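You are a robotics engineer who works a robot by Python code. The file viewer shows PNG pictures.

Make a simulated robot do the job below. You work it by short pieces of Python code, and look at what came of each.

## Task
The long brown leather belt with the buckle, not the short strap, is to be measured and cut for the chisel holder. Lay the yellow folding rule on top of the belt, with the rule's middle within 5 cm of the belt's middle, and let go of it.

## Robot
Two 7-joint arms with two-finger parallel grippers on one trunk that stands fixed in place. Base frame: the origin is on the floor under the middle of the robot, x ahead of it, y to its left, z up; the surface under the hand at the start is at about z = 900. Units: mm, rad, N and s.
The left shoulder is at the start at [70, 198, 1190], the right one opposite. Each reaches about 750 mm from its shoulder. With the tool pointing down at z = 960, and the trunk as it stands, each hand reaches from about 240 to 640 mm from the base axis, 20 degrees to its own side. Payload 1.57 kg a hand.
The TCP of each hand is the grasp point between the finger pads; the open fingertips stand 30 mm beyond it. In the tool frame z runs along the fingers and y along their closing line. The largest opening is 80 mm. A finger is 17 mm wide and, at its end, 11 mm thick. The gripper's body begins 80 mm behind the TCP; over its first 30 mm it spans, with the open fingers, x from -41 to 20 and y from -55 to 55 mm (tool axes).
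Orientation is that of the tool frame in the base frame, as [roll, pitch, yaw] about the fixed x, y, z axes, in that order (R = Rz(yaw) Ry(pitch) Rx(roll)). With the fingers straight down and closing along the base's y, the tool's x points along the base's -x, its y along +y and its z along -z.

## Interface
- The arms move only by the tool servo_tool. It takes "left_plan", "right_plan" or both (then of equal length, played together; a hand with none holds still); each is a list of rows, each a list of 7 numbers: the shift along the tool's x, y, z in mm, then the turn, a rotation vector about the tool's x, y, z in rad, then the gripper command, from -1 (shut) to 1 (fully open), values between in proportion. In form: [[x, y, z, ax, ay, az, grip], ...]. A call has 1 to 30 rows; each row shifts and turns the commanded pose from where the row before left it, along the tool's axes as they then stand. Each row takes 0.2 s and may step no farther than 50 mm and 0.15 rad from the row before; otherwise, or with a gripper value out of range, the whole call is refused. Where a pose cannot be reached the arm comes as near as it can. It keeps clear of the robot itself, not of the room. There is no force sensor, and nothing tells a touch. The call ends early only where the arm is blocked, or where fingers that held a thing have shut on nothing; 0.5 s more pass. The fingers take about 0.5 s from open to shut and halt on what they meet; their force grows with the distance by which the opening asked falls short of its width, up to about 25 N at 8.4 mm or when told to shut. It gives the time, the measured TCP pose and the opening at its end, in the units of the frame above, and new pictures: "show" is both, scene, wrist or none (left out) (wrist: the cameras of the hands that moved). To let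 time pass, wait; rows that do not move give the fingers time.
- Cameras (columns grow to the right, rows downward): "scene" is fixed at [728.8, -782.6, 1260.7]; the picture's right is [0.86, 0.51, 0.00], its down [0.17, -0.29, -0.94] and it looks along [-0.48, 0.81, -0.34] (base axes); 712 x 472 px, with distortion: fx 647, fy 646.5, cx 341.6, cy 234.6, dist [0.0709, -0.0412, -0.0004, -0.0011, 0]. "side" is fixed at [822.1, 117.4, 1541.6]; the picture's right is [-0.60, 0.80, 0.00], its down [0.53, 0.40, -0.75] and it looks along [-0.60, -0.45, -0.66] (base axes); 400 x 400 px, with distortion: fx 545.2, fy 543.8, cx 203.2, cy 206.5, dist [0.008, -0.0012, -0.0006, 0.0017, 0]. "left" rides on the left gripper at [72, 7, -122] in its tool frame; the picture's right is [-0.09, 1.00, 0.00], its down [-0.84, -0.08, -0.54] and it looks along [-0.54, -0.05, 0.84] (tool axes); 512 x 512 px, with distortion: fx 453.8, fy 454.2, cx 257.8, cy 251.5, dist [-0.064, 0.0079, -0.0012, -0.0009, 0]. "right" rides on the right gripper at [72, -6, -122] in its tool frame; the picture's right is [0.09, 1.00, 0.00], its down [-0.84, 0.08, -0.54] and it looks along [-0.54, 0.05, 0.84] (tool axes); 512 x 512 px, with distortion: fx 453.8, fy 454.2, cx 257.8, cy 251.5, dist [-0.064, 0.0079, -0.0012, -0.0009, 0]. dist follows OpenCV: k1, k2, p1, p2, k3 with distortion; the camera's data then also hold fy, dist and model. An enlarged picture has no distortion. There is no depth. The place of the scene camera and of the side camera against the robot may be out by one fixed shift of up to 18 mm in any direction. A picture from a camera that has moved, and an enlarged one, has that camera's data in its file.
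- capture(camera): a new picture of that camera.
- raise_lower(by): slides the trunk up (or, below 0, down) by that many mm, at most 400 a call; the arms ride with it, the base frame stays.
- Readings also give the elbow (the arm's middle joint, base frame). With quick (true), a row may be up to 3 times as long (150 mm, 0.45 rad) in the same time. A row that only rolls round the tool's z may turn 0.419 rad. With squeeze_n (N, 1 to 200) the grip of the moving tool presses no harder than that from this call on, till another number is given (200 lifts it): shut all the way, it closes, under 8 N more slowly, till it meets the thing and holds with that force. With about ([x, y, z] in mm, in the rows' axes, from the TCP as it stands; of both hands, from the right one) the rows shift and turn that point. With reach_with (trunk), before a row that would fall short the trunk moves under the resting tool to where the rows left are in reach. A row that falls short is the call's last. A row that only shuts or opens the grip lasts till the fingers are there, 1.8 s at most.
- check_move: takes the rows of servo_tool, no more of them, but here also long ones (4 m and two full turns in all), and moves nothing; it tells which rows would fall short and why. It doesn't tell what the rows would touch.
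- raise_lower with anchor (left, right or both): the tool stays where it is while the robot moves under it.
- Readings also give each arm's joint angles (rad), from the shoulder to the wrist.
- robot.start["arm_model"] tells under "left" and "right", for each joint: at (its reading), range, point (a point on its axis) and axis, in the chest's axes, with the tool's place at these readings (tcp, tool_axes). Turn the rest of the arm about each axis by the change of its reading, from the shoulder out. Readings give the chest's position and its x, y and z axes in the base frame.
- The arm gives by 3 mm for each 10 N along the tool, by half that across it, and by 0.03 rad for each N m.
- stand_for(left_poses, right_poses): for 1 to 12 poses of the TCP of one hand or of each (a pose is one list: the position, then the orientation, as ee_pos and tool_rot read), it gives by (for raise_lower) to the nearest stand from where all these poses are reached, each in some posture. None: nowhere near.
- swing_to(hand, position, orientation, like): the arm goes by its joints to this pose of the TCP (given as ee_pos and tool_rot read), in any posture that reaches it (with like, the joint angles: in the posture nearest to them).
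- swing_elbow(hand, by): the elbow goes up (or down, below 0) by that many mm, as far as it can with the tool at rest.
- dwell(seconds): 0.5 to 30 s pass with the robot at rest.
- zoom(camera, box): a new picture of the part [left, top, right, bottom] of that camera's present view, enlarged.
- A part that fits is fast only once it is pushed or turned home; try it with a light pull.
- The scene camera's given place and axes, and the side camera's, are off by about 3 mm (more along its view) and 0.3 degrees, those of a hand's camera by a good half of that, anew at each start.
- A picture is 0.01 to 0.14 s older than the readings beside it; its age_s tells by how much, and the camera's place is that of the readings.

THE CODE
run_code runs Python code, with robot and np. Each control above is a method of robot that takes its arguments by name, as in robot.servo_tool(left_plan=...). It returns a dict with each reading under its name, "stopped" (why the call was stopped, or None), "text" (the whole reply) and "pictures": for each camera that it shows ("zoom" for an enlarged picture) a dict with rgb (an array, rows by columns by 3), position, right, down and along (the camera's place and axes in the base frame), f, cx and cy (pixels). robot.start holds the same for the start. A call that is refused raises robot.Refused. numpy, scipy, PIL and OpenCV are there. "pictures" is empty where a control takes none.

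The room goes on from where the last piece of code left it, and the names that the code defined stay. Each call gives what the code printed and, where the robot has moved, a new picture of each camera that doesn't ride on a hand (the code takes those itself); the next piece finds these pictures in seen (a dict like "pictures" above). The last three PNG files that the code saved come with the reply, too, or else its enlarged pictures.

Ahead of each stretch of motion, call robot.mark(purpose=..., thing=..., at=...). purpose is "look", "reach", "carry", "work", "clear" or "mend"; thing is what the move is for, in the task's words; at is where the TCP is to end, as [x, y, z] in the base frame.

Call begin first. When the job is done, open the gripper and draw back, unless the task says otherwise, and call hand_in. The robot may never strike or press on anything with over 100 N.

Request:
begin()

```text
The code runs in /workdir/runs/start0.
time_s: 0.0
left_ee_pos: [450.6, 22.8, 1166.7]
left_tool_rot: [3.141, -0.004, -3.141]
left_gripper_width: 80.0
left_joint angles: [1.868, 0.353, -1.293, 1.58, 1.871, -1.934, 1.323]
left_elbow: [302.1, 260.7, 1266.5]
right_ee_pos: [373.0, -392.5, 1177.3]
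right_tool_rot: [3.14, 0.001, -3.141]
right_gripper_width: 80.3
right_joint angles: [0.08, 2.334, -0.15, 1.484, -0.81, 1.6, 2.976]
right_elbow: [85.4, -384.9, 1360.0]
trunk travel left (down, up): [-763.0, 177.0]
chest position: [3.4, -1.8, 1189.6]
chest axes: [[1.0, -0.0002, -0.0023], [0.0002, 1.0, 0.0011], [0.0023, -0.0011, 1.0]]
at 0 s; pictures: scene, side
```

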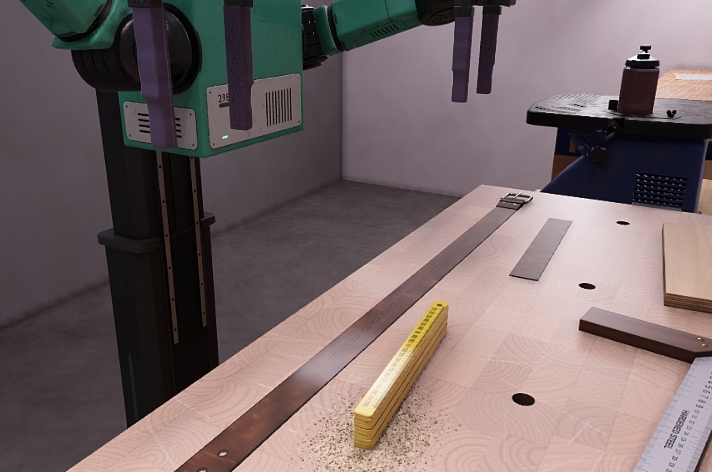

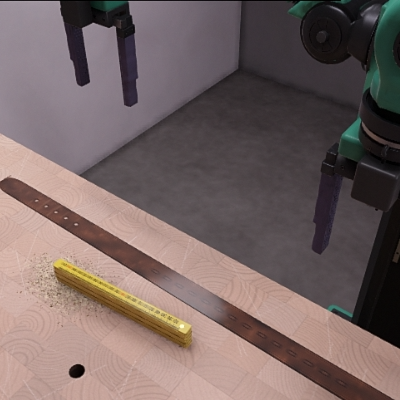

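```python
from PIL import Image
import cv2
print(robot.start.keys())
print(robot.start['arm_model'])
P={}
for c in ['scene','side','left','right']:
    r=robot.capture(camera=c)
    P[c]=r['pictures'][c]
    print(c,{k:v for k,v in P[c].items() if k!='rgb'})
Image.fromarray(P['left']['rgb']).save('l.png');Image.fromarray(P['right']['rgb']).save('r.png')
Image.fromarray(P['scene']['rgb']).resize((1424,944),Image.LANCZOS).save('s.png')
```

```text
dict_keys(['stopped', 'text', 'time_s', 'left_ee_pos', 'left_tool_rot', 'left_gripper_width', 'left_joint angles', 'left_elbow', 'right_ee_pos', 'right_tool_rot', 'right_gripper_width', 'right_joint angles', 'right_elbow', 'trunk travel left (down, up)', 'chest position', 'chest axes', 'pictures', 'arm_model'])
{'left': {'at': [1.8668, 0.35291, -1.29399, 1.57917, 1.87099, -1.93348, 1.32348], 'range': [[-1.15192, 2.96706], [-0.40143, 2.56563], [-2.56563, 2.56563], [0.03491, 2.51327], [-2.86234, 2.86234], [-2.00713, 2.00713], [-3.00197, 3.00197]], 'point': [[67.2, 134.9, 0.3], [67.2, 199.7, 0.2], [134.4, 225.6, 20.9], [297.9, 261.1, 79.1], [343.8, 187.9, 119.5], [444.1, 26.6, 189.0], [444.2, 26.4, 134.0]], 'axis': [[0.0, -1.0, 0.0011], [-0.294, 0.0011, 0.9558], [-0.8969, -0.346, -0.2755], [0.3731, -0.2575, -0.8913], [-0.2299, 0.9051, -0.3577], [-0.969, -0.2472, -0.0025], [-0.0032, 0.0025, 1.0]], 'slides': [False, False, False, False, False, False, False], 'tcp': [444.7, 26.1, -21.0], 'tool_axes': [[-1.0, -0.0023, -0.0032], [-0.0023, 1.0, -0.0025], [0.0032, -0.0025, -1.0]]}, 'right': {'at': [0.08046, 2.33385, -0.1508, 1.4844, -0.81036, 1.59994, 2.97544], 'range': [[-1.15192, 2.96706], [-0.40143, 2.56563], [-2.56563, 2.56563], [0.03491, 2.51327], [-2.86234, 2.86234], [-2.00713, 2.00713], [-3.00197, 3.00197]], 'point': [[67.2, -132.2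, 0.6], [67.2, -197.0, 0.7], [62.9, -251.1, 52.4], [80.6, -380.3, 172.3], [166.5, -415.1, 194.4], [367.2, -390.6, 200.9], [367.4, -390.7, 145.9]], 'axis': [[0.0, -1.0, 0.0011], [-0.9966, -0.0001, -0.0826], [-0.0571, -0.7219, 0.6896], [0.0907, 0.6842, 0.7237], [0.9856, -0.1658, 0.0332], [0.1659, 0.9861, -0.0006], [0.0039, -0.0013, -1.0]], 'slides': [False, False, False, False, False, False, False], 'tcp': [368.0, -390.9, -9.1], 'tool_axes': [[-1.0, 0.0005, -0.0039], [0.0005, 1.0, -0.0013], [0.0039, -0.0013, -1.0]]}}
scene {'position': array([ 728.8, -782.6, 1260.7]), 'right': array([0.861 , 0.5086, 0.    ]), 'down': array([ 0.1734, -0.2935, -0.9401]), 'along': array([-0.4781,  0.8094, -0.3409]), 'f': 647.0, 'cx': 341.6, 'cy': 234.6, 'fy': 646.5, 'dist': array([ 0.0709, -0.0412, -0.0004, -0.0011,  0.    ]), 'model': 'radial', 'age_s': 0.031}
side {'position': array([ 822.1,  117.4, 1541.6]), 'right': array([-0.6005,  0.7996,  0.    ]), 'down': array([ 0.531 ,  0.3988, -0.7476]), 'along': array([-0.5978, -0.449 , -0.6641]), 'f': 545.2, 'cx': 203.2, 'cy': 206.5, 'fy': 543.8, 'dist': array([ 0.008 , -0.0012, -0.0006,  0.0017,  0.    ]), 'model': 'radial', 'age_s': 0.017}
left {'position': array([ 379.1,   30.6, 1287.9]), 'right': array([ 0.0898,  0.9959, -0.0019]), 'down': array([ 0.8382, -0.0746,  0.5403]), 'along': array([ 0.5379, -0.0501, -0.8415]), 'f': 453.8, 'cx': 257.8, 'cy': 251.5, 'fy': 454.2, 'dist': array([-0.064 ,  0.0079, -0.0012, -0.0009,  0.    ]), 'model': 'radial', 'age_s': 0.016}
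right {'position': array([ 301.9, -399.7, 1299.2]), 'right': array([-9.120e-02,  9.958e-01,  9.000e-04]), 'down': array([0.837 , 0.0762, 0.5418]), 'along': array([ 0.5395,  0.0502, -0.8404]), 'f': 453.8, 'cx': 257.8, 'cy': 251.5, 'fy': 454.2, 'dist': array([-0.064 ,  0.0079, -0.0012, -0.0009,  0.    ]), 'model': 'radial', 'age_s': 0.041}
at 0 s; pictures: l.png, r.png, s.png
```

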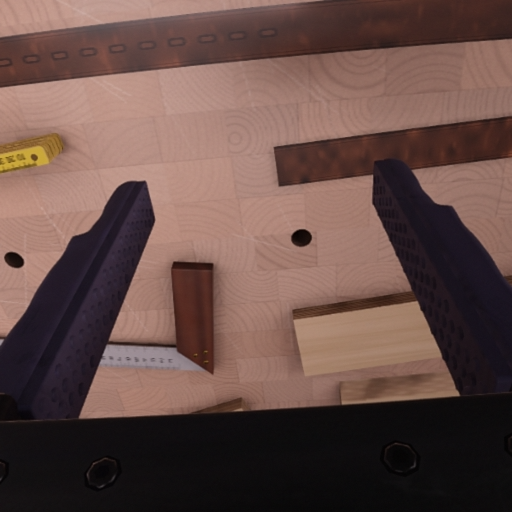

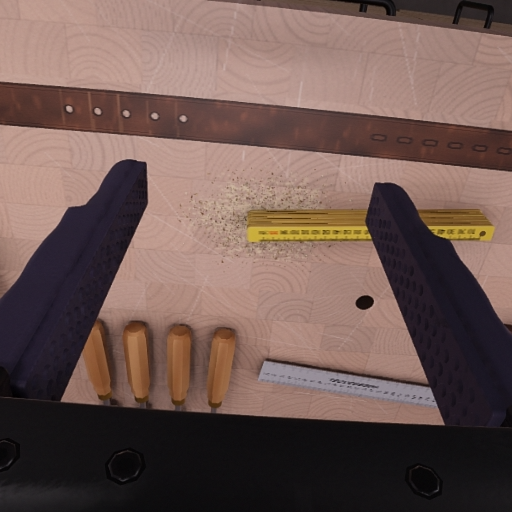

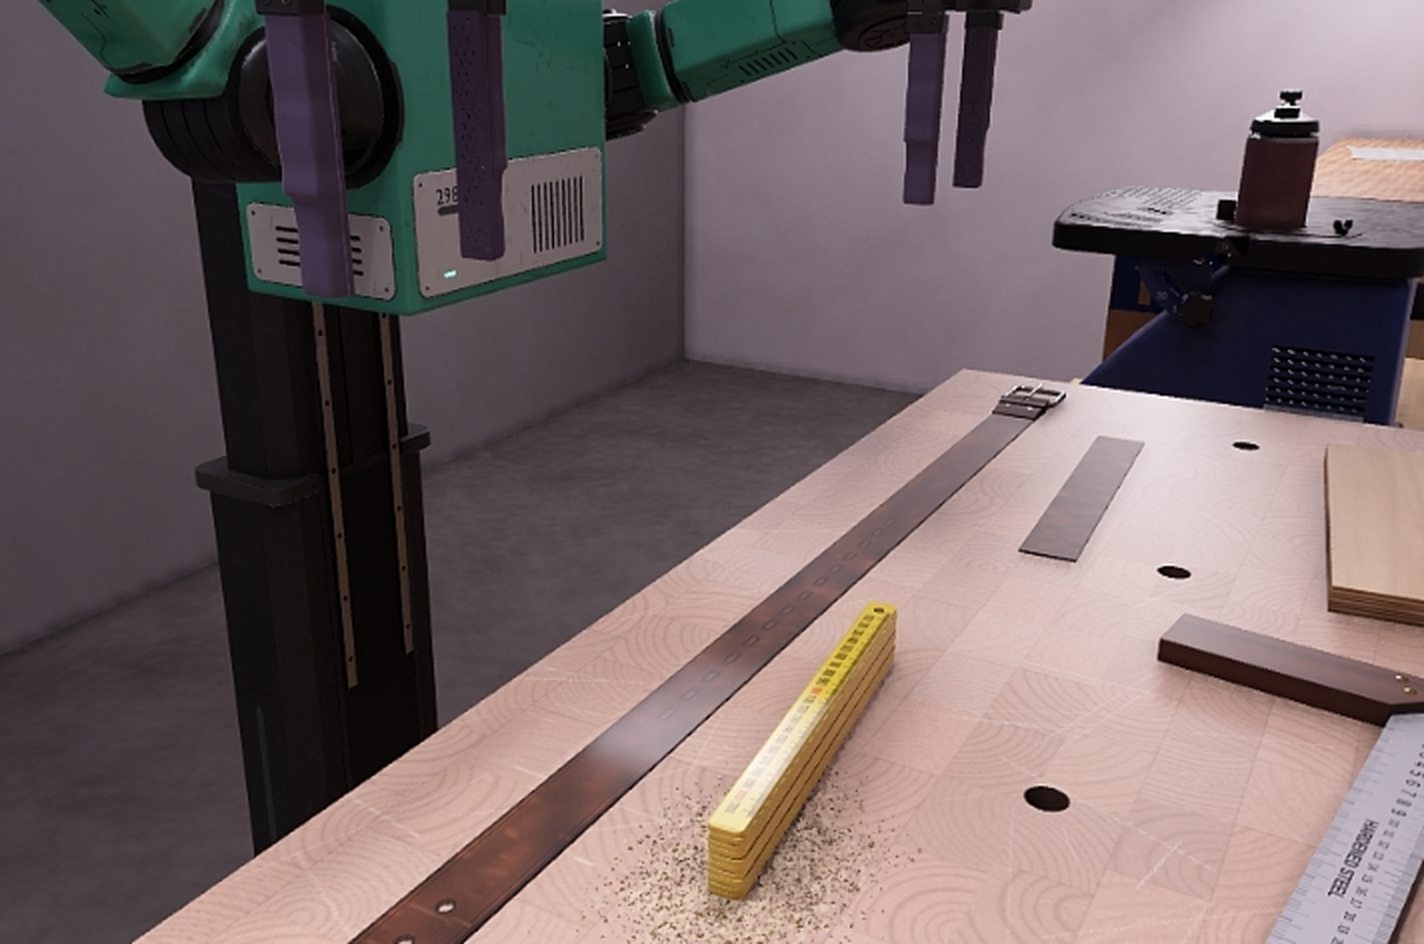

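```python
def ray(p,u,v):
    K=np.array([[p['f'],0,p['cx']],[0,p.get('fy',p['f']),p['cy']],[0,0,1.]])
    d=np.array(p['dist']) if p.get('dist') is not None else np.zeros(5)
    x,y=cv2.undistortPoints(np.array([[[u,v]]],float),K,d)[0,0]
    r=np.array(p['along'])+x*np.array(p['right'])+y*np.array(p['down'])
    return np.array(p['position']),r/np.linalg.norm(r)
def onz(p,u,v,z=900):
    o,r=ray(p,u,v);return o+r*(z-o[2])/r[2]
def tri(*obs):
    A=np.zeros((3,3));b=np.zeros(3);rs=[]
    for p,u,v in obs:
        o,r=ray(p,u,v);M=np.eye(3)-np.outer(r,r);A+=M;b+=M@o;rs.append((o,M))
    X=np.linalg.solve(A,b);return X,[round(float(np.linalg.norm(M@(X-o))),1) for o,M in rs]
def proj(p,X):
    d=np.array(X,float)-p['position'];c=np.array([d@p['right'],d@p['down'],d@p['along']])
    K=np.array([[p['f'],0,p['cx']],[0,p.get('fy',p['f']),p['cy']],[0,0,1.]])
    dd=np.array(p['dist']) if p.get('dist') is not None else np.zeros(5)
    return cv2.projectPoints(c[None],np.zeros(3),np.zeros(3),K,dd)[0][0,0]
np.set_printoptions(precision=1,suppress=True)
Z={}
def zm(name,cam,box):
    r=robot.zoom(camera=cam,box=box);Z[name]=r['pictures']['zoom'];Image.fromarray(Z[name]['rgb']).save(name+'.png');print(name,Z[name]['rgb'].shape,{k:v for k,v in Z[name].items() if k!='rgb'})
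zm('buckle','scene',[470,170,560,230])
zm('tip','side',[0,150,100,250])
zm('rule','right',[235,90,505,360])
```

```text
buckle (475, 712, 3) {'position': array([ 728.8, -782.6, 1260.7]), 'right': array([0.9, 0.5, 0. ]), 'down': array([ 0.2, -0.3, -0.9]), 'along': array([-0.5,  0.8, -0.3]), 'f': 5126.7, 'cx': -1011.4, 'cy': 510.6, 'age_s': 0.031}
tip (400, 400, 3) {'position': array([ 822.1,  117.4, 1541.6]), 'right': array([-0.6,  0.8,  0. ]), 'down': array([ 0.5,  0.4, -0.7]), 'along': array([-0.6, -0.4, -0.7]), 'f': 2173.1, 'cx': 811.0, 'cy': 225.8, 'age_s': 0.017}
rule (512, 512, 3) {'position': array([ 301.9, -399.7, 1299.2]), 'right': array([-0.1,  1. ,  0. ]), 'down': array([0.8, 0.1, 0.5]), 'along': array([ 0.5,  0.1, -0.8]), 'f': 838.2, 'cx': 42.3, 'cy': 306.1, 'age_s': 0.041}
at 0 s; pictures: buckle.png, tip.png, rule.png
```

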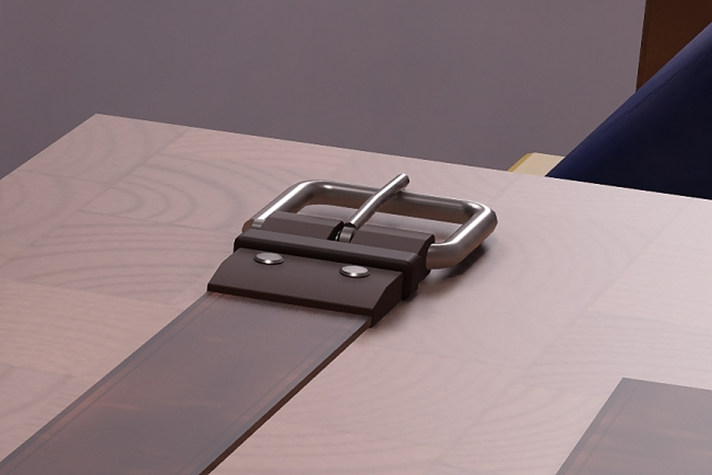

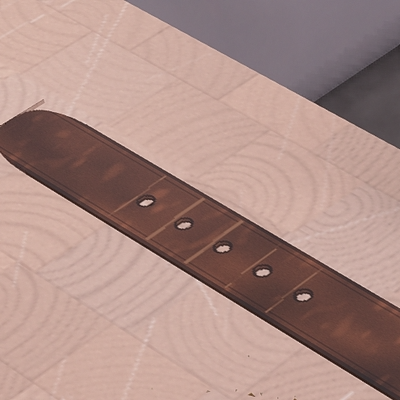

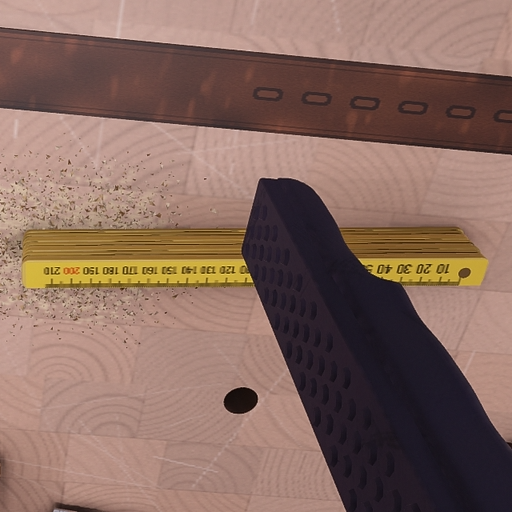

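```python
zm('rule_s','scene',[290,290,560,470])
zm('rule_d','side',[40,230,210,400])
zm('rule_l','left',[0,20,290,310])
```

```text
rule_s (475, 712, 3) {'position': array([ 728.8, -782.6, 1260.7]), 'right': array([0.9, 0.5, 0. ]), 'down': array([ 0.2, -0.3, -0.9]), 'along': array([-0.5,  0.8, -0.3]), 'f': 1715.8, 'cx': 136.6, 'cy': -145.5, 'age_s': 0.031}
rule_d (400, 400, 3) {'position': array([ 822.1,  117.4, 1541.6]), 'right': array([-0.6,  0.8,  0. ]), 'down': array([ 0.5,  0.4, -0.7]), 'along': array([-0.6, -0.4, -0.7]), 'f': 1279.0, 'cx': 383.5, 'cy': -55.3, 'age_s': 0.017}
rule_l (512, 512, 3) {'position': array([ 379.1,   30.6, 1287.9]), 'right': array([ 0.1,  1. , -0. ]), 'down': array([ 0.8, -0.1,  0.5]), 'along': array([ 0.5, -0.1, -0.8]), 'f': 775.7, 'cx': 455.8, 'cy': 409.2, 'age_s': 0.016}
at 0 s; pictures: rule_s.png, rule_d.png, rule_l.png
```

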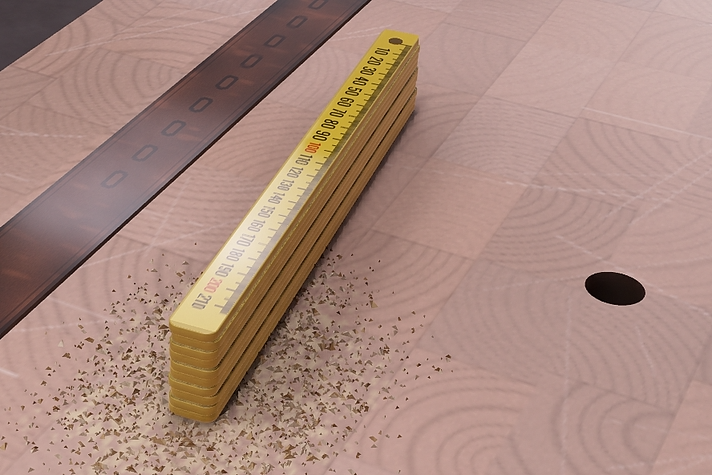

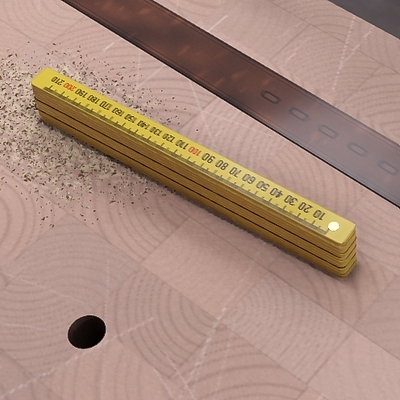

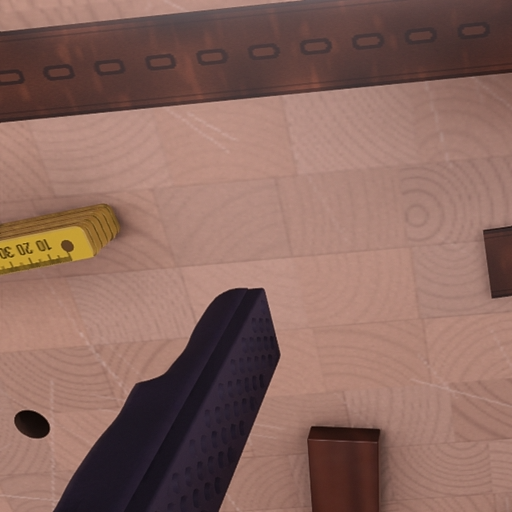

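```python
R,L,S,D=Z['rule'],Z['rule_l'],Z['rule_s'],Z['rule_d']
print('rivet hands',tri((R,464.5,272),(L,67.5,246)),'fixed',tri((S,395.5,41),(D,334,227)))
print('hole hands',tri((R,240.5,400.5),(L,32,424)),'fixed',tri((S,614.5,288),(D,86.5,332)))
print('rule near end corners', tri((R,23,259),(S,169,322)),tri((R,23,288),(S,216,335)))
print('belt hole5', tri((P['right'],183,118.5),(Z['tip'],304,296)), onz(P['right'],183,118.5,902),onz(Z['tip'],304,296,902),onz(P['scene'],222.5,453,902))
print('strap corner', onz(P['left'],275,147,902),onz(P['scene'],509.5,275,902))
print('hole2',onz(P['left'],301.5,238,900),onz(P['scene'],587,286,900))
```

```text
rivet hands (array([ 496.6, -167.1,  933.9]), [0.0, 0.0]) fixed (array([ 491.1, -166.4,  941.2]), [0.2, 0.2])
hole hands (array([ 615.9, -248.6,  899. ]), [0.3, 0.3]) fixed (array([ 610.4, -248.2,  908.2]), [0.1, 0.1])
rule near end corners (array([ 506.5, -389.2,  941.4]), [1.6, 1.6]) (array([ 522.6, -388. ,  941.9]), [1.4, 1.4])
belt hole5 (array([ 420.2, -452. ,  913.2]), [0.9, 0.9]) [ 424.3 -454.2  902. ] [ 412.7 -461.3  902. ] [ 413.1 -444.2  902. ]
strap corner [518.1  32.6 902. ] [509.   45.9 902. ]
hole2 [615.   52.4 900. ] [606.7  67.  900. ]
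at 0 s; pictures: none, as the robot has not moved
```

```python
off=np.array([5.5,-0.5,-8.3])
def fx(p):
    q=dict(p);q['position']=np.array(p['position'])+off;return q
Sc,Sd,B,T,S2,D2=[fx(p) for p in (P['scene'],P['side'],Z['buckle'],Z['tip'],S,D)]
print('hole5',onz(P['right'],183,118.5,903),onz(T,304,296,903),onz(Sc,222.5,453,903))
print('tip',onz(T,-2,124,903),onz(T,0,130,903), onz(T,8,117,903))
print('buckle far',onz(B,398,191,907),'leather end',onz(B,350,222,908),'joint',onz(B,208,291,903),onz(B,372,318,903))
print('rule top R', [onz(R,u,v,934) for u,v in [(23,259),(23,288),(489,257),(484,285)]])
print('rule top S', [onz(S2,u,v,934) for u,v in [(167,323),(217,336),(384,29),(420,35)]])
print('rule top D', [onz(D2,u,v,934) for u,v in [(46,66),(30,82),(357,224),(343,245)]])
print('belt edges right',[onz(R,u,v,903) for u,v in [(0,29),(0,107),(511,76),(511,153)]])
print('belt edges left',[onz(L,u,v,903) for u,v in [(0,32),(0,121),(300,1),(511,73)]])
print('slots L',[onz(L,u,v,903) for u,v in [(59,72),(109,67),(161,62),(212,57),(263,52),(316,46),(368,41),(421,36),(473,31)]])
print('slots R',[onz(R,u,v,903) for u,v in [(267,94),(316,98),(364,103),(412,107),(460,112)]])
```

```text
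hole5 [ 424.  -454.1  903. ] [ 424.1 -453.3  903. ] [ 426.8 -453.4  903. ]
tip [ 428.8 -651.4  903. ] [ 431.  -647.1  903. ] [ 422.8 -652.   903. ]
buckle far [425.7 400.7 907. ] leather end [424.3 366.2 908. ] joint [408.  312.8 903. ] [445.8 311.9 903. ]
rule top R [array([ 509.3, -390.1,  934. ]), array([ 526.3, -388.7,  934. ]), array([ 487. , -158.2,  934. ]), array([ 503.1, -154.5,  934. ])]
rule top S [array([ 512.9, -389.7,  934. ]), array([ 529.4, -387.7,  934. ]), array([ 489., -161.,  934.]), array([ 504.3, -158.7,  934. ])]
rule top D [array([ 510.4, -390.4,  934. ]), array([ 525.8, -388.1,  934. ]), array([ 487.6, -157.3,  934. ]), array([ 503.5, -154.8,  934. ])]
belt edges right [array([ 405.8, -409.5,  903. ]), array([ 443.1, -407.1,  903. ]), array([ 405.6, -164.8,  903. ]), array([ 443.5, -149.4,  903. ])]
belt edges left [array([ 406.2, -178.4,  903. ]), array([ 443.3, -194. ,  903. ]), array([406. , -41.5, 903. ]), array([443.9,  49.6, 903. ])]
slots L [array([ 424.8, -158.1,  903. ]), array([ 424.8, -134.4,  903. ]), array([ 424.8, -109.9,  903. ]), array([424.8, -86.1, 903. ]), array([424.9, -62.4, 903. ]), array([424.6, -37.9, 903. ]), array([424.6, -14.1, 903. ]), array([424.7,  10. , 903. ]), array([424.8,  33.5, 903. ])]
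slots R [array([ 424.8, -278.9,  903. ]), array([ 424.6, -254.8,  903. ]), array([ 425. , -230.9,  903. ]), array([ 424.8, -206.9,  903. ]), array([ 425.1, -182.7,  903. ])]
at 0 s; pictures: none, as the robot has not moved
```

```python
from scipy.spatial.transform import Rotation as Rot
def Rdown(a): # a: turn about base z from the start orientation
    return Rot.from_euler('z',a).as_matrix()@np.diag([-1.,1,-1])
def rows_from(p0,R0,poses):
    rows=[]
    for p,Rm,g in poses:
        rows.append([float(x) for x in (*(R0.T@(p-p0)),*Rot.from_matrix(R0.T@Rm).as_rotvec(),g)]);p0,R0=p,Rm
    return rows
def ease(t): return 0.5-0.5*np.cos(np.pi*t)
def bez(pts,t):
    pts=[np.array(p,float) for p in pts]
    while len(pts)>1: pts=[a*(1-t)+b*t for a,b in zip(pts,pts[1:])]
    return pts[0]
def path(pts,R0,R1,g0,g1,n):
    w=Rot.from_matrix(R0.T@R1).as_rotvec();out=[]
    for i in range(1,n+1):
        s=ease(i/n);out.append((bez(pts,s),R0@Rot.from_rotvec(w*s).as_matrix(),g0+(g1-g0)*s))
    return out
def pose(r): return np.array(r['right_ee_pos'],float),Rot.from_euler('xyz',r['right_tool_rot']).as_matrix()
G=lambda w:w/40-1
p0,R0=pose(robot.start)
a=np.radians(95.5)
pre=np.array([506.5,-272.8,1000])
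ps=path([p0,[490,-287,1130],pre],R0,Rdown(a),1,G(48),18)
rows=rows_from(p0,R0,ps)
print(np.abs(np.array(rows)).max(0),max(np.linalg.norm(r[3:6]) for r in rows))
rest=[(np.array([506.5,-272.8,937]),Rdown(a),0),(np.array([506.5,-272.8,975]),Rdown(a),0),(np.array([425,-130,975]),Rdown(np.pi/2),0),(np.array([425,-130,940]),Rdown(np.pi/2),0),(np.array([425,-130,1000]),Rdown(np.pi/2),0),(np.array([420,-220,1080]),Rdown(np.pi/2),0)]
print(robot.check_move(right_plan=rows_from(p0,R0,ps+rest))['text'])
```

```text
[17.7  8.7 16.8  0.   0.   0.1  1. ] 0.14466601804901835
every row is in reach
at 0 s; pictures: scene, side
```

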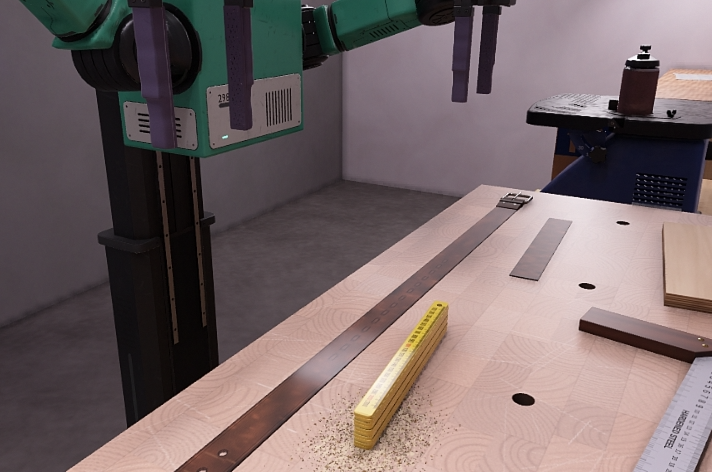

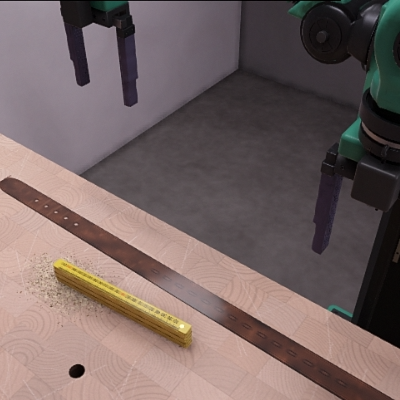

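```python
robot.mark(purpose='reach',thing='yellow folding rule',at=[506.5,-272.8,937])
r=robot.servo_tool(right_plan=rows,show='wrist')
print(r['text'])
W=r['pictures']['right']
im=W['rgb'].copy()
for X in [(509.3,-390.1,934),(526.3,-388.7,934),(487,-158.2,934),(503.1,-154.5,934),(506.5,-272.8,934)]:
    u,v=proj(W,X);cv2.circle(im,(int(round(u)),int(round(v))),3,(255,0,0),1)
Image.fromarray(im).resize((1024,1024),Image.LANCZOS).save('w.png')
```

```text
time_s: 4.7
left_ee_pos: [450.8, 23.1, 1166.5]
left_tool_rot: [3.141, -0.004, -3.141]
left_gripper_width: 80.0
left_joint angles: [1.868, 0.353, -1.293, 1.581, 1.871, -1.934, 1.326]
left_elbow: [302.1, 263.5, 1269.9]
right_ee_pos: [505.5, -272.2, 1002.7]
right_tool_rot: [-3.141, -0.004, -1.476]
right_gripper_width: 49.2
right_joint angles: [-0.888, 2.419, 0.492, 1.299, -0.902, 1.22, 1.651]
right_elbow: [235.9, -354.9, 1296.7]
right joints allow a turn about the tool's z of: [1.396, -4.712]
trunk travel left (down, up): [-763.0, 177.0]
chest position: [3.9, -1.8, 1191.1]
chest axes: [[1.0, 0.0, -0.003], [0.0, 1.0, 0.0008], [0.003, -0.0008, 1.0]]
at 5 s; pictures: scene, side, w.png
```

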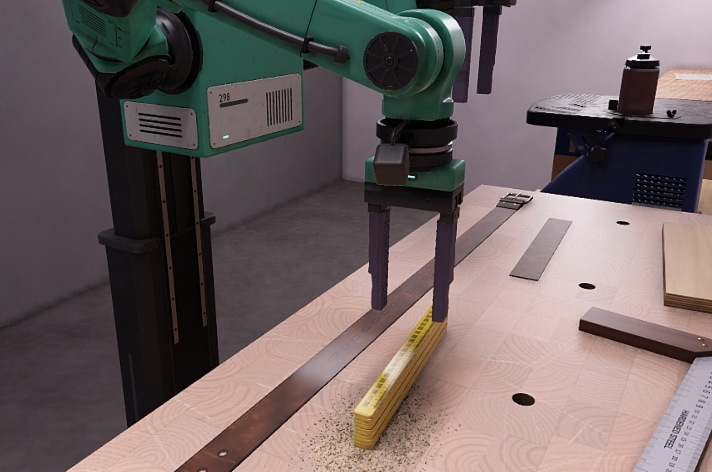

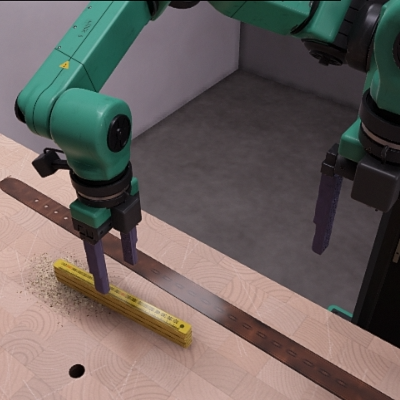

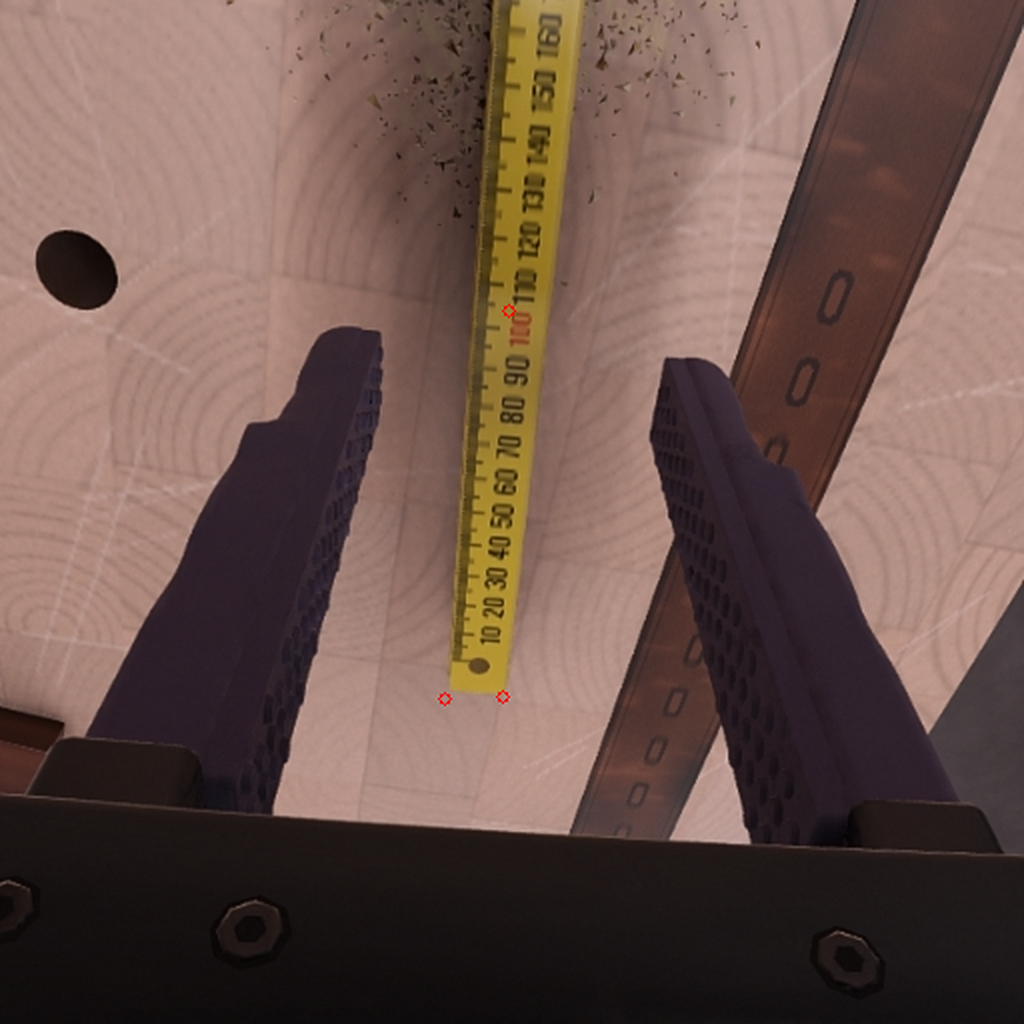

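```python
print([onz(W,u/2,v/2,934) for u,v in [(497,0),(584,0),(476,311),(549,311),(450,688),(506,690)]])
pc,Rc=pre,Rdown(a)
gp=np.array([506.0,-272.8,936.5])
ps=path([pc,gp],Rc,Rc,G(48),G(48),6)+[(gp,Rc,-1)]
r=robot.servo_tool(right_plan=rows_from(pc,Rc,ps),show='wrist')
pc=gp
print(r['text'])
W=r['pictures']['right'];Image.fromarray(W['rgb']).resize((1024,1024),Image.LANCZOS).save('w.png')
```

```text
[array([ 519.4, -332.2,  934. ]), array([ 503.5, -335.3,  934. ]), array([ 513.2, -271.4,  934. ]), array([ 497.5, -274.4,  934. ]), array([ 502. , -158.6,  934. ]), array([ 486.1, -160.9,  934. ])]
time_s: 7.0
left_ee_pos: [450.7, 23.1, 1166.5]
left_tool_rot: [3.141, -0.004, -3.141]
left_gripper_width: 80.0
left_joint angles: [1.866, 0.354, -1.295, 1.583, 1.871, -1.932, 1.326]
left_elbow: [302.1, 263.5, 1269.9]
right_ee_pos: [506.0, -273.2, 938.0]
right_tool_rot: [3.139, 0.0, -1.478]
right_gripper_width: 16.2
right_joint angles: [-1.056, 2.424, 0.511, 1.271, -0.93, 1.091, 1.658]
right_elbow: [254.9, -351.7, 1267.4]
right joints allow a turn about the tool's z of: [1.396, -4.712]
trunk travel left (down, up): [-763.0, 177.0]
chest position: [3.8, -1.8, 1191.6]
chest axes: [[1.0, 0.0, -0.003], [0.0, 1.0, 0.0008], [0.003, -0.0008, 1.0]]
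at 7 s; pictures: scene, side, w.png
```

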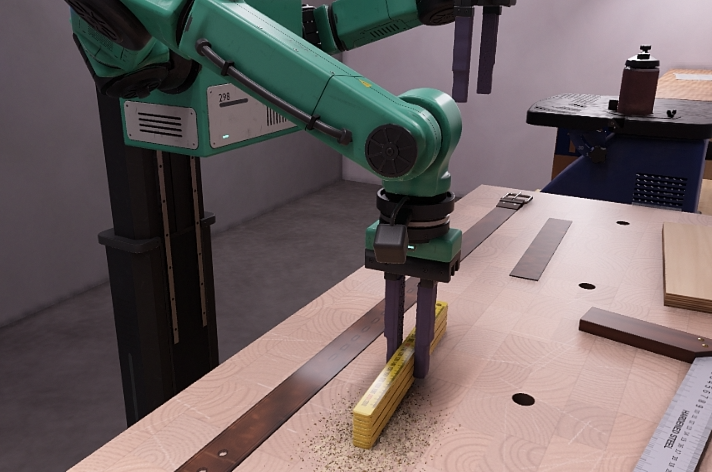

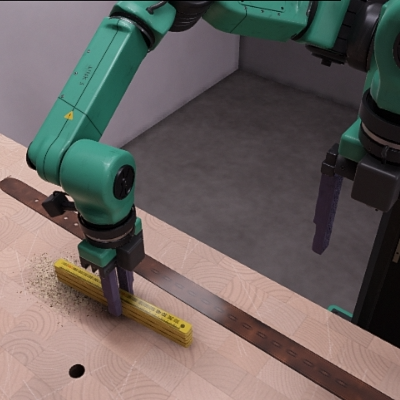

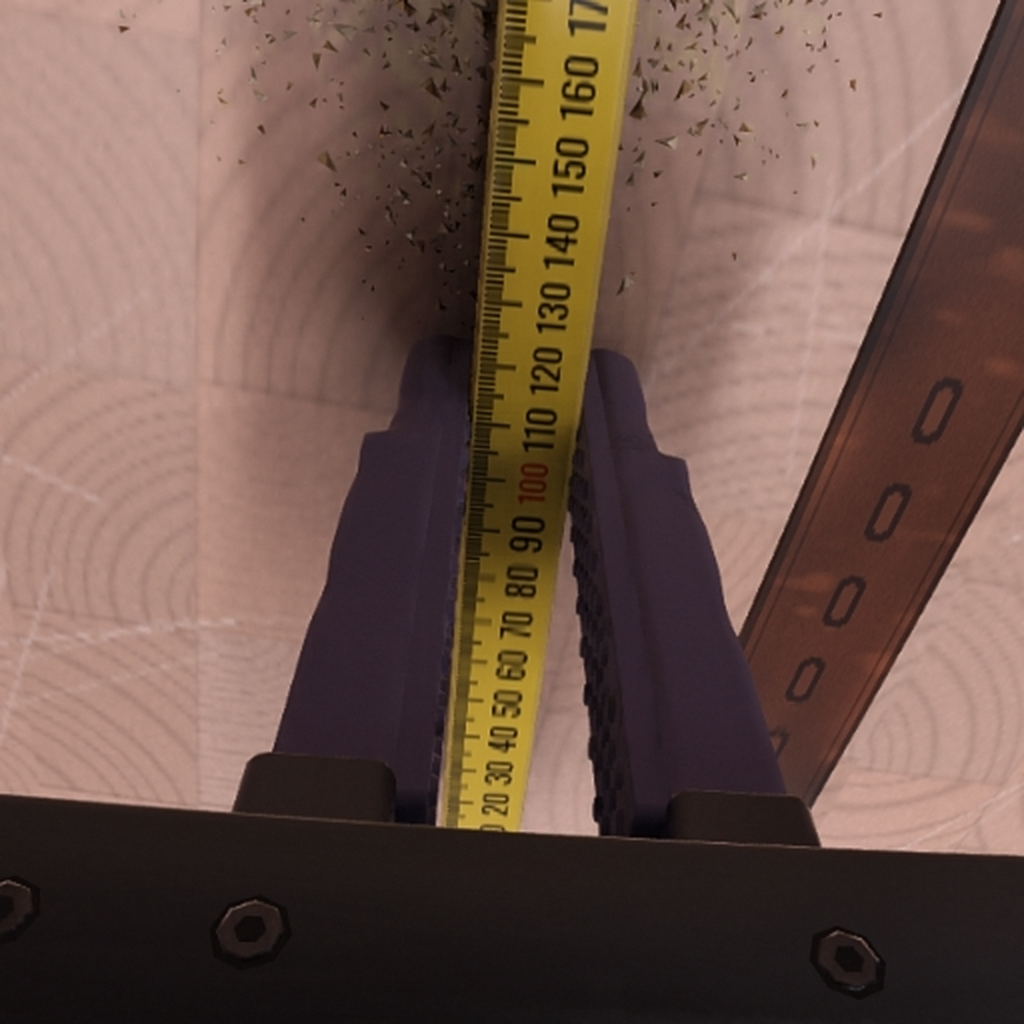

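```python
robot.mark(purpose='carry',thing='yellow folding rule',at=[424.8,-129,940.5])
ov=np.array([424.8,-129,950.])
R1=Rdown(np.radians(90.1))
ps=path([pc,pc+[0,0,55],pc+[-20,35,50],ov+[0,0,35],ov],Rc,R1,-1,-1,14)
r=robot.servo_tool(right_plan=rows_from(pc,Rc,ps),show='wrist')
pc,Rc=ov,R1
print(r['text'])
W=r['pictures']['right'];Image.fromarray(W['rgb']).resize((1024,1024),Image.LANCZOS).save('w.png')
zm('zs','scene',[320,210,500,330])
```

```text
time_s: 8.9
left_ee_pos: [449.5, 24.9, 1165.4]
left_tool_rot: [3.141, -0.005, -3.141]
left_gripper_width: 80.0
left_joint angles: [1.868, 0.353, -1.293, 1.58, 1.873, -1.934, 1.325]
left_elbow: [300.1, 261.4, 1266.1]
right_ee_pos: [461.2, -196.2, 981.0]
right_tool_rot: [-3.138, -0.008, -1.525]
right_gripper_width: 0.0
right_joint angles: [-0.86, 2.452, 0.557, 1.581, -0.995, 1.122, 2.005]
right_elbow: [241.2, -346.6, 1302.5]
right joints allow a turn about the tool's z of: [1.047, -5.061]
trunk travel left (down, up): [-763.0, 177.0]
chest position: [3.7, -0.0, 1191.1]
chest axes: [[1.0, 0.0, -0.0028], [0.0, 1.0, 0.0], [0.0028, 0.0, 1.0]]
stopped in row 8 (right hand): the held thing left the tool; the commanded pose is now the measured one
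zs (475, 712, 3) {'position': array([ 728.8, -782.6, 1260.7]), 'right': array([0.9, 0.5, 0. ]), 'down': array([ 0.2, -0.3, -0.9]), 'along': array([-0.5,  0.8, -0.3]), 'f': 2561.6, 'cx': 86.2, 'cy': 97.2, 'age_s': 0.029}
at 9 s; pictures: scene, side, w.png, zs.png
```

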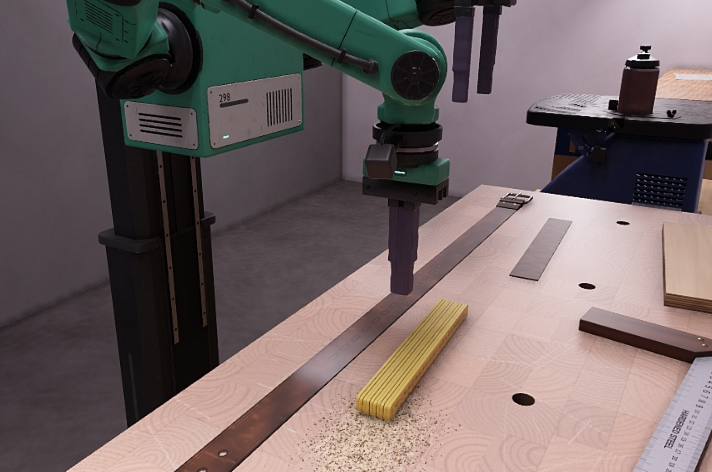

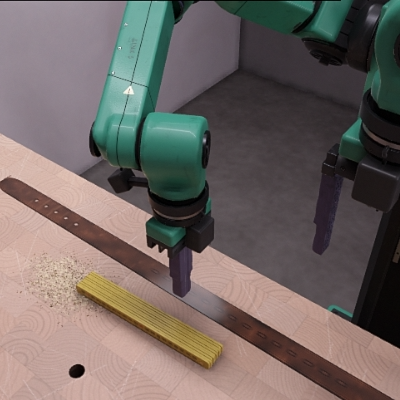

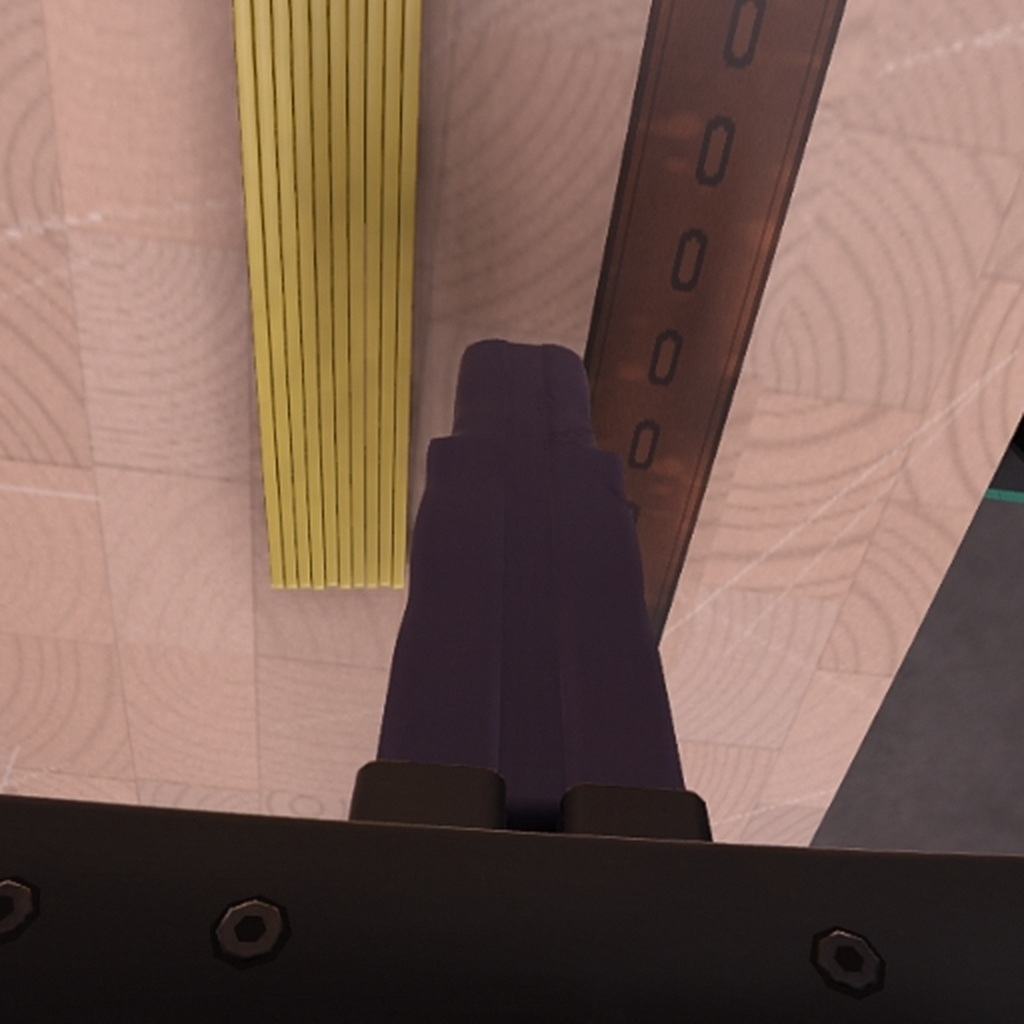

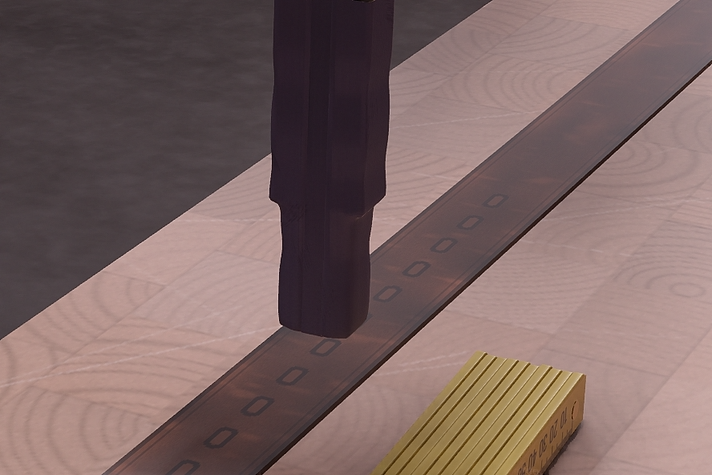

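```python
pm,Rm=pose(r)
print('W rule',[onz(W,u/2,v/2,916) for u,v in [(234,0),(421,0),(273,587),(403,586)]])
print('W belt',[onz(W,u/2,v/2,903) for u,v in [(652,0),(845,0),(587,350),(665,640)]])
print('tips',onz(fx(Z['zs']),322,330,951), pm+Rm[:,2]*30, proj(fx(Z['zs']),pm+Rm[:,2]*30))
zm('rs','scene',[320,280,545,430])
zm('rd','side',[65,225,235,395])
zm('rl','left',[0,20,290,310])
```

```text
W rule [array([ 522.1, -249.4,  916. ]), array([ 487.4, -253.8,  916. ]), array([ 514.8, -111.5,  916. ]), array([ 480.6, -116.8,  916. ])]
W belt [array([ 443.1, -259.4,  903. ]), array([ 404.9, -265.4,  903. ]), array([ 442.8, -183.8,  903. ]), array([403.6, -97.3, 903. ])]
tips [ 463.5 -196.7  951. ] [ 461.3 -196.4  951. ] [315.3 328.1]
rs (475, 712, 3) {'position': array([ 728.8, -782.6, 1260.7]), 'right': array([0.9, 0.5, 0. ]), 'down': array([ 0.2, -0.3, -0.9]), 'along': array([-0.5,  0.8, -0.3]), 'f': 2057.5, 'cx': 68.7, 'cy': -143.8, 'age_s': 0.029}
rd (400, 400, 3) {'position': array([ 822.1,  117.4, 1541.6]), 'right': array([-0.6,  0.8,  0. ]), 'down': array([ 0.5,  0.4, -0.7]), 'along': array([-0.6, -0.4, -0.7]), 'f': 1279.0, 'cx': 324.9, 'cy': -43.6, 'age_s': 0.015}
rl (512, 512, 3) {'position': array([ 379.4,   31.5, 1286.1]), 'right': array([0.1, 1. , 0. ]), 'down': array([ 0.8, -0.1,  0.5]), 'along': array([ 0.5, -0. , -0.8]), 'f': 775.7, 'cx': 455.8, 'cy': 409.2, 'age_s': 0.014}
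at 9 s; pictures: rs.png, rd.png, rl.png
```

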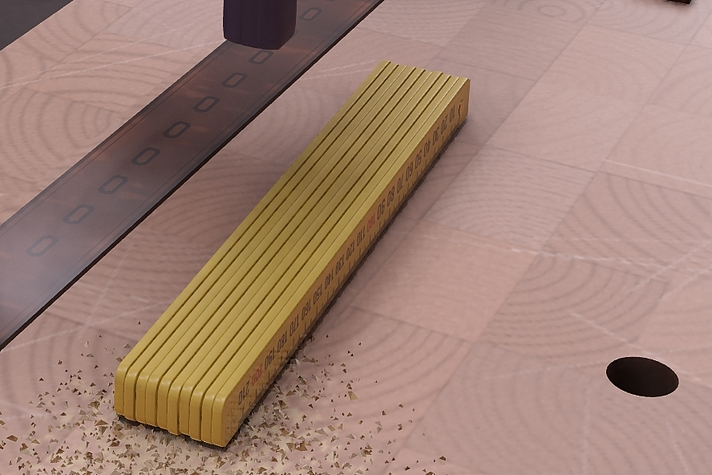

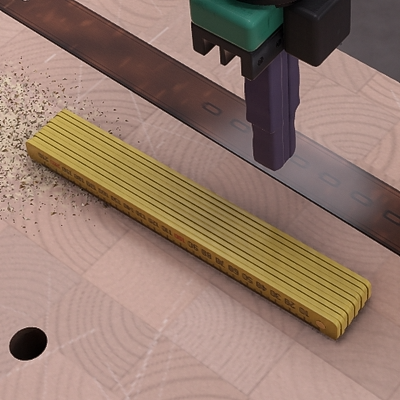

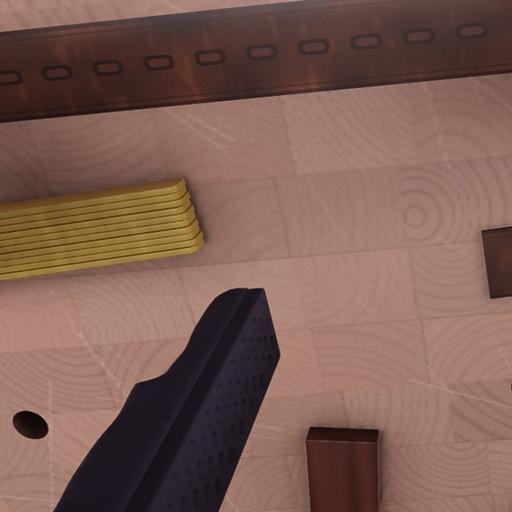

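```python
rs,rd,rl=fx(Z['rs']),fx(Z['rd']),Z['rl']
print([onz(rs,u,v,916) for u,v in [(115,368),(224,399),(383,60),(470,79)]])
print([onz(rd,u,v,916) for u,v in [(64,108),(25,141),(372,283),(339,325)]])
print([onz(rl,u,v,916) for u,v in [(0,215),(0,279),(182,190),(198,250)]])
print('top corner', tri((W,273/2,587/2),(rl,197,250)))
# bench height: slots seen by both hands
print(tri((W,714/2,151/2),(R,364,103)),tri((W,689/2,259/2),(R,412,107)),tri((W,666/2,358/2),(R,460,112),(rl,8,77)),tri((W,646/2,444/2),(rl,58,73)))
print([onz(W,u/2,v/2,903) for u,v in [(714,151),(689,259),(666,358),(646,444)]])
```

```text
[array([ 491.1, -345.4,  916. ]), array([ 524.5, -343.1,  916. ]), array([ 479. , -118.1,  916. ]), array([ 512.9, -116.8,  916. ])]
[array([ 489.4, -346.3,  916. ]), array([ 523.5, -346. ,  916. ]), array([ 477.9, -112.5,  916. ]), array([ 510.8, -111.4,  916. ])]
[array([ 483.8, -201.2,  916. ]), array([ 516.3, -214.7,  916. ]), array([ 479.7, -109.2,  916. ]), array([ 510. , -109.7,  916. ])]
top corner (array([ 512.9, -110.9,  914.3]), [2.3, 2.3])
(array([ 424.3, -232.8,  906. ]), [0.7, 0.7]) (array([ 424.1, -209.1,  905.8]), [0.7, 0.7]) (array([ 424.6, -182. ,  900.4]), [2.2, 1.3, 1.2]) (array([ 424.1, -158.2,  899.3]), [1.7, 1.7])
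[array([ 423.9, -232.9,  903. ]), array([ 423.7, -209. ,  903. ]), array([ 423.5, -184.5,  903. ]), array([ 423.3, -160.7,  903. ])]
at 9 s; pictures: none, as the robot has not moved
```

```python
gp=np.array([502.2,-229.,932.5]);R2=Rdown(np.radians(92.9))
robot.mark(purpose='mend',thing='yellow folding rule',at=gp.tolist())
pc,Rc=pm,Rm
ps=path([pc,[499,-227,984],[502.2,-229,982],[502.2,-229,965],gp],Rc,R2,G(62),G(62),10)
for p,_,_ in ps: print(p)
r=robot.servo_tool(right_plan=rows_from(pc,Rc,ps),show='wrist')
pc,Rc=gp,R2
print(r['text'])
W=r['pictures']['right'];Image.fromarray(W['rgb']).resize((1024,1024),Image.LANCZOS).save('w.png')
zm('rs','scene',[320,280,545,430])
zm('rd','side',[65,225,235,395])
```

```text
[ 464.8 -199.1  981.3]
[ 473.9 -206.5  981.8]
[ 484.6 -215.1  981.9]
[ 493.4 -222.2  980.1]
[ 498.8 -226.4  975.1]
[ 501.3 -228.3  966.5]
[ 502.  -228.9  955.4]
[ 502.2 -229.   944.1]
[ 502.2 -229.   935.6]
[ 502.2 -229.   932.5]
time_s: 11.4
left_ee_pos: [450.4, 23.2, 1165.3]
left_tool_rot: [3.141, -0.004, -3.141]
left_gripper_width: 80.0
left_joint angles: [1.868, 0.353, -1.293, 1.581, 1.873, -1.934, 1.326]
left_elbow: [301.7, 259.8, 1269.8]
right_ee_pos: [502.5, -229.5, 933.7]
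right_tool_rot: [-3.14, 0.004, -1.526]
right_gripper_width: 62.2
right_joint angles: [-1.063, 2.491, 0.541, 1.332, -0.932, 1.054, 1.82]
right_elbow: [263.7, -338.5, 1269.8]
right joints allow a turn about the tool's z of: [1.222, -4.887]
trunk travel left (down, up): [-763.0, 177.0]
chest position: [3.6, -0.1, 1189.1]
chest axes: [[1.0, 0.0, -0.0031], [0.0, 1.0, 0.0008], [0.0031, -0.0008, 1.0]]
rs (475, 712, 3) {'position': array([ 728.8, -782.6, 1260.7]), 'right': array([0.9, 0.5, 0. ]), 'down': array([ 0.2, -0.3, -0.9]), 'along': array([-0.5,  0.8, -0.3]), 'f': 2057.5, 'cx': 68.7, 'cy': -143.8, 'age_s': 0.038}
rd (400, 400, 3) {'position': array([ 822.1,  117.4, 1541.6]), 'right': array([-0.6,  0.8,  0. ]), 'down': array([ 0.5,  0.4, -0.7]), 'along': array([-0.6, -0.4, -0.7]), 'f': 1279.0, 'cx': 324.9, 'cy': -43.6, 'age_s': 0.024}
at 11 s; pictures: scene, side, w.png, rs.png, rd.png
```

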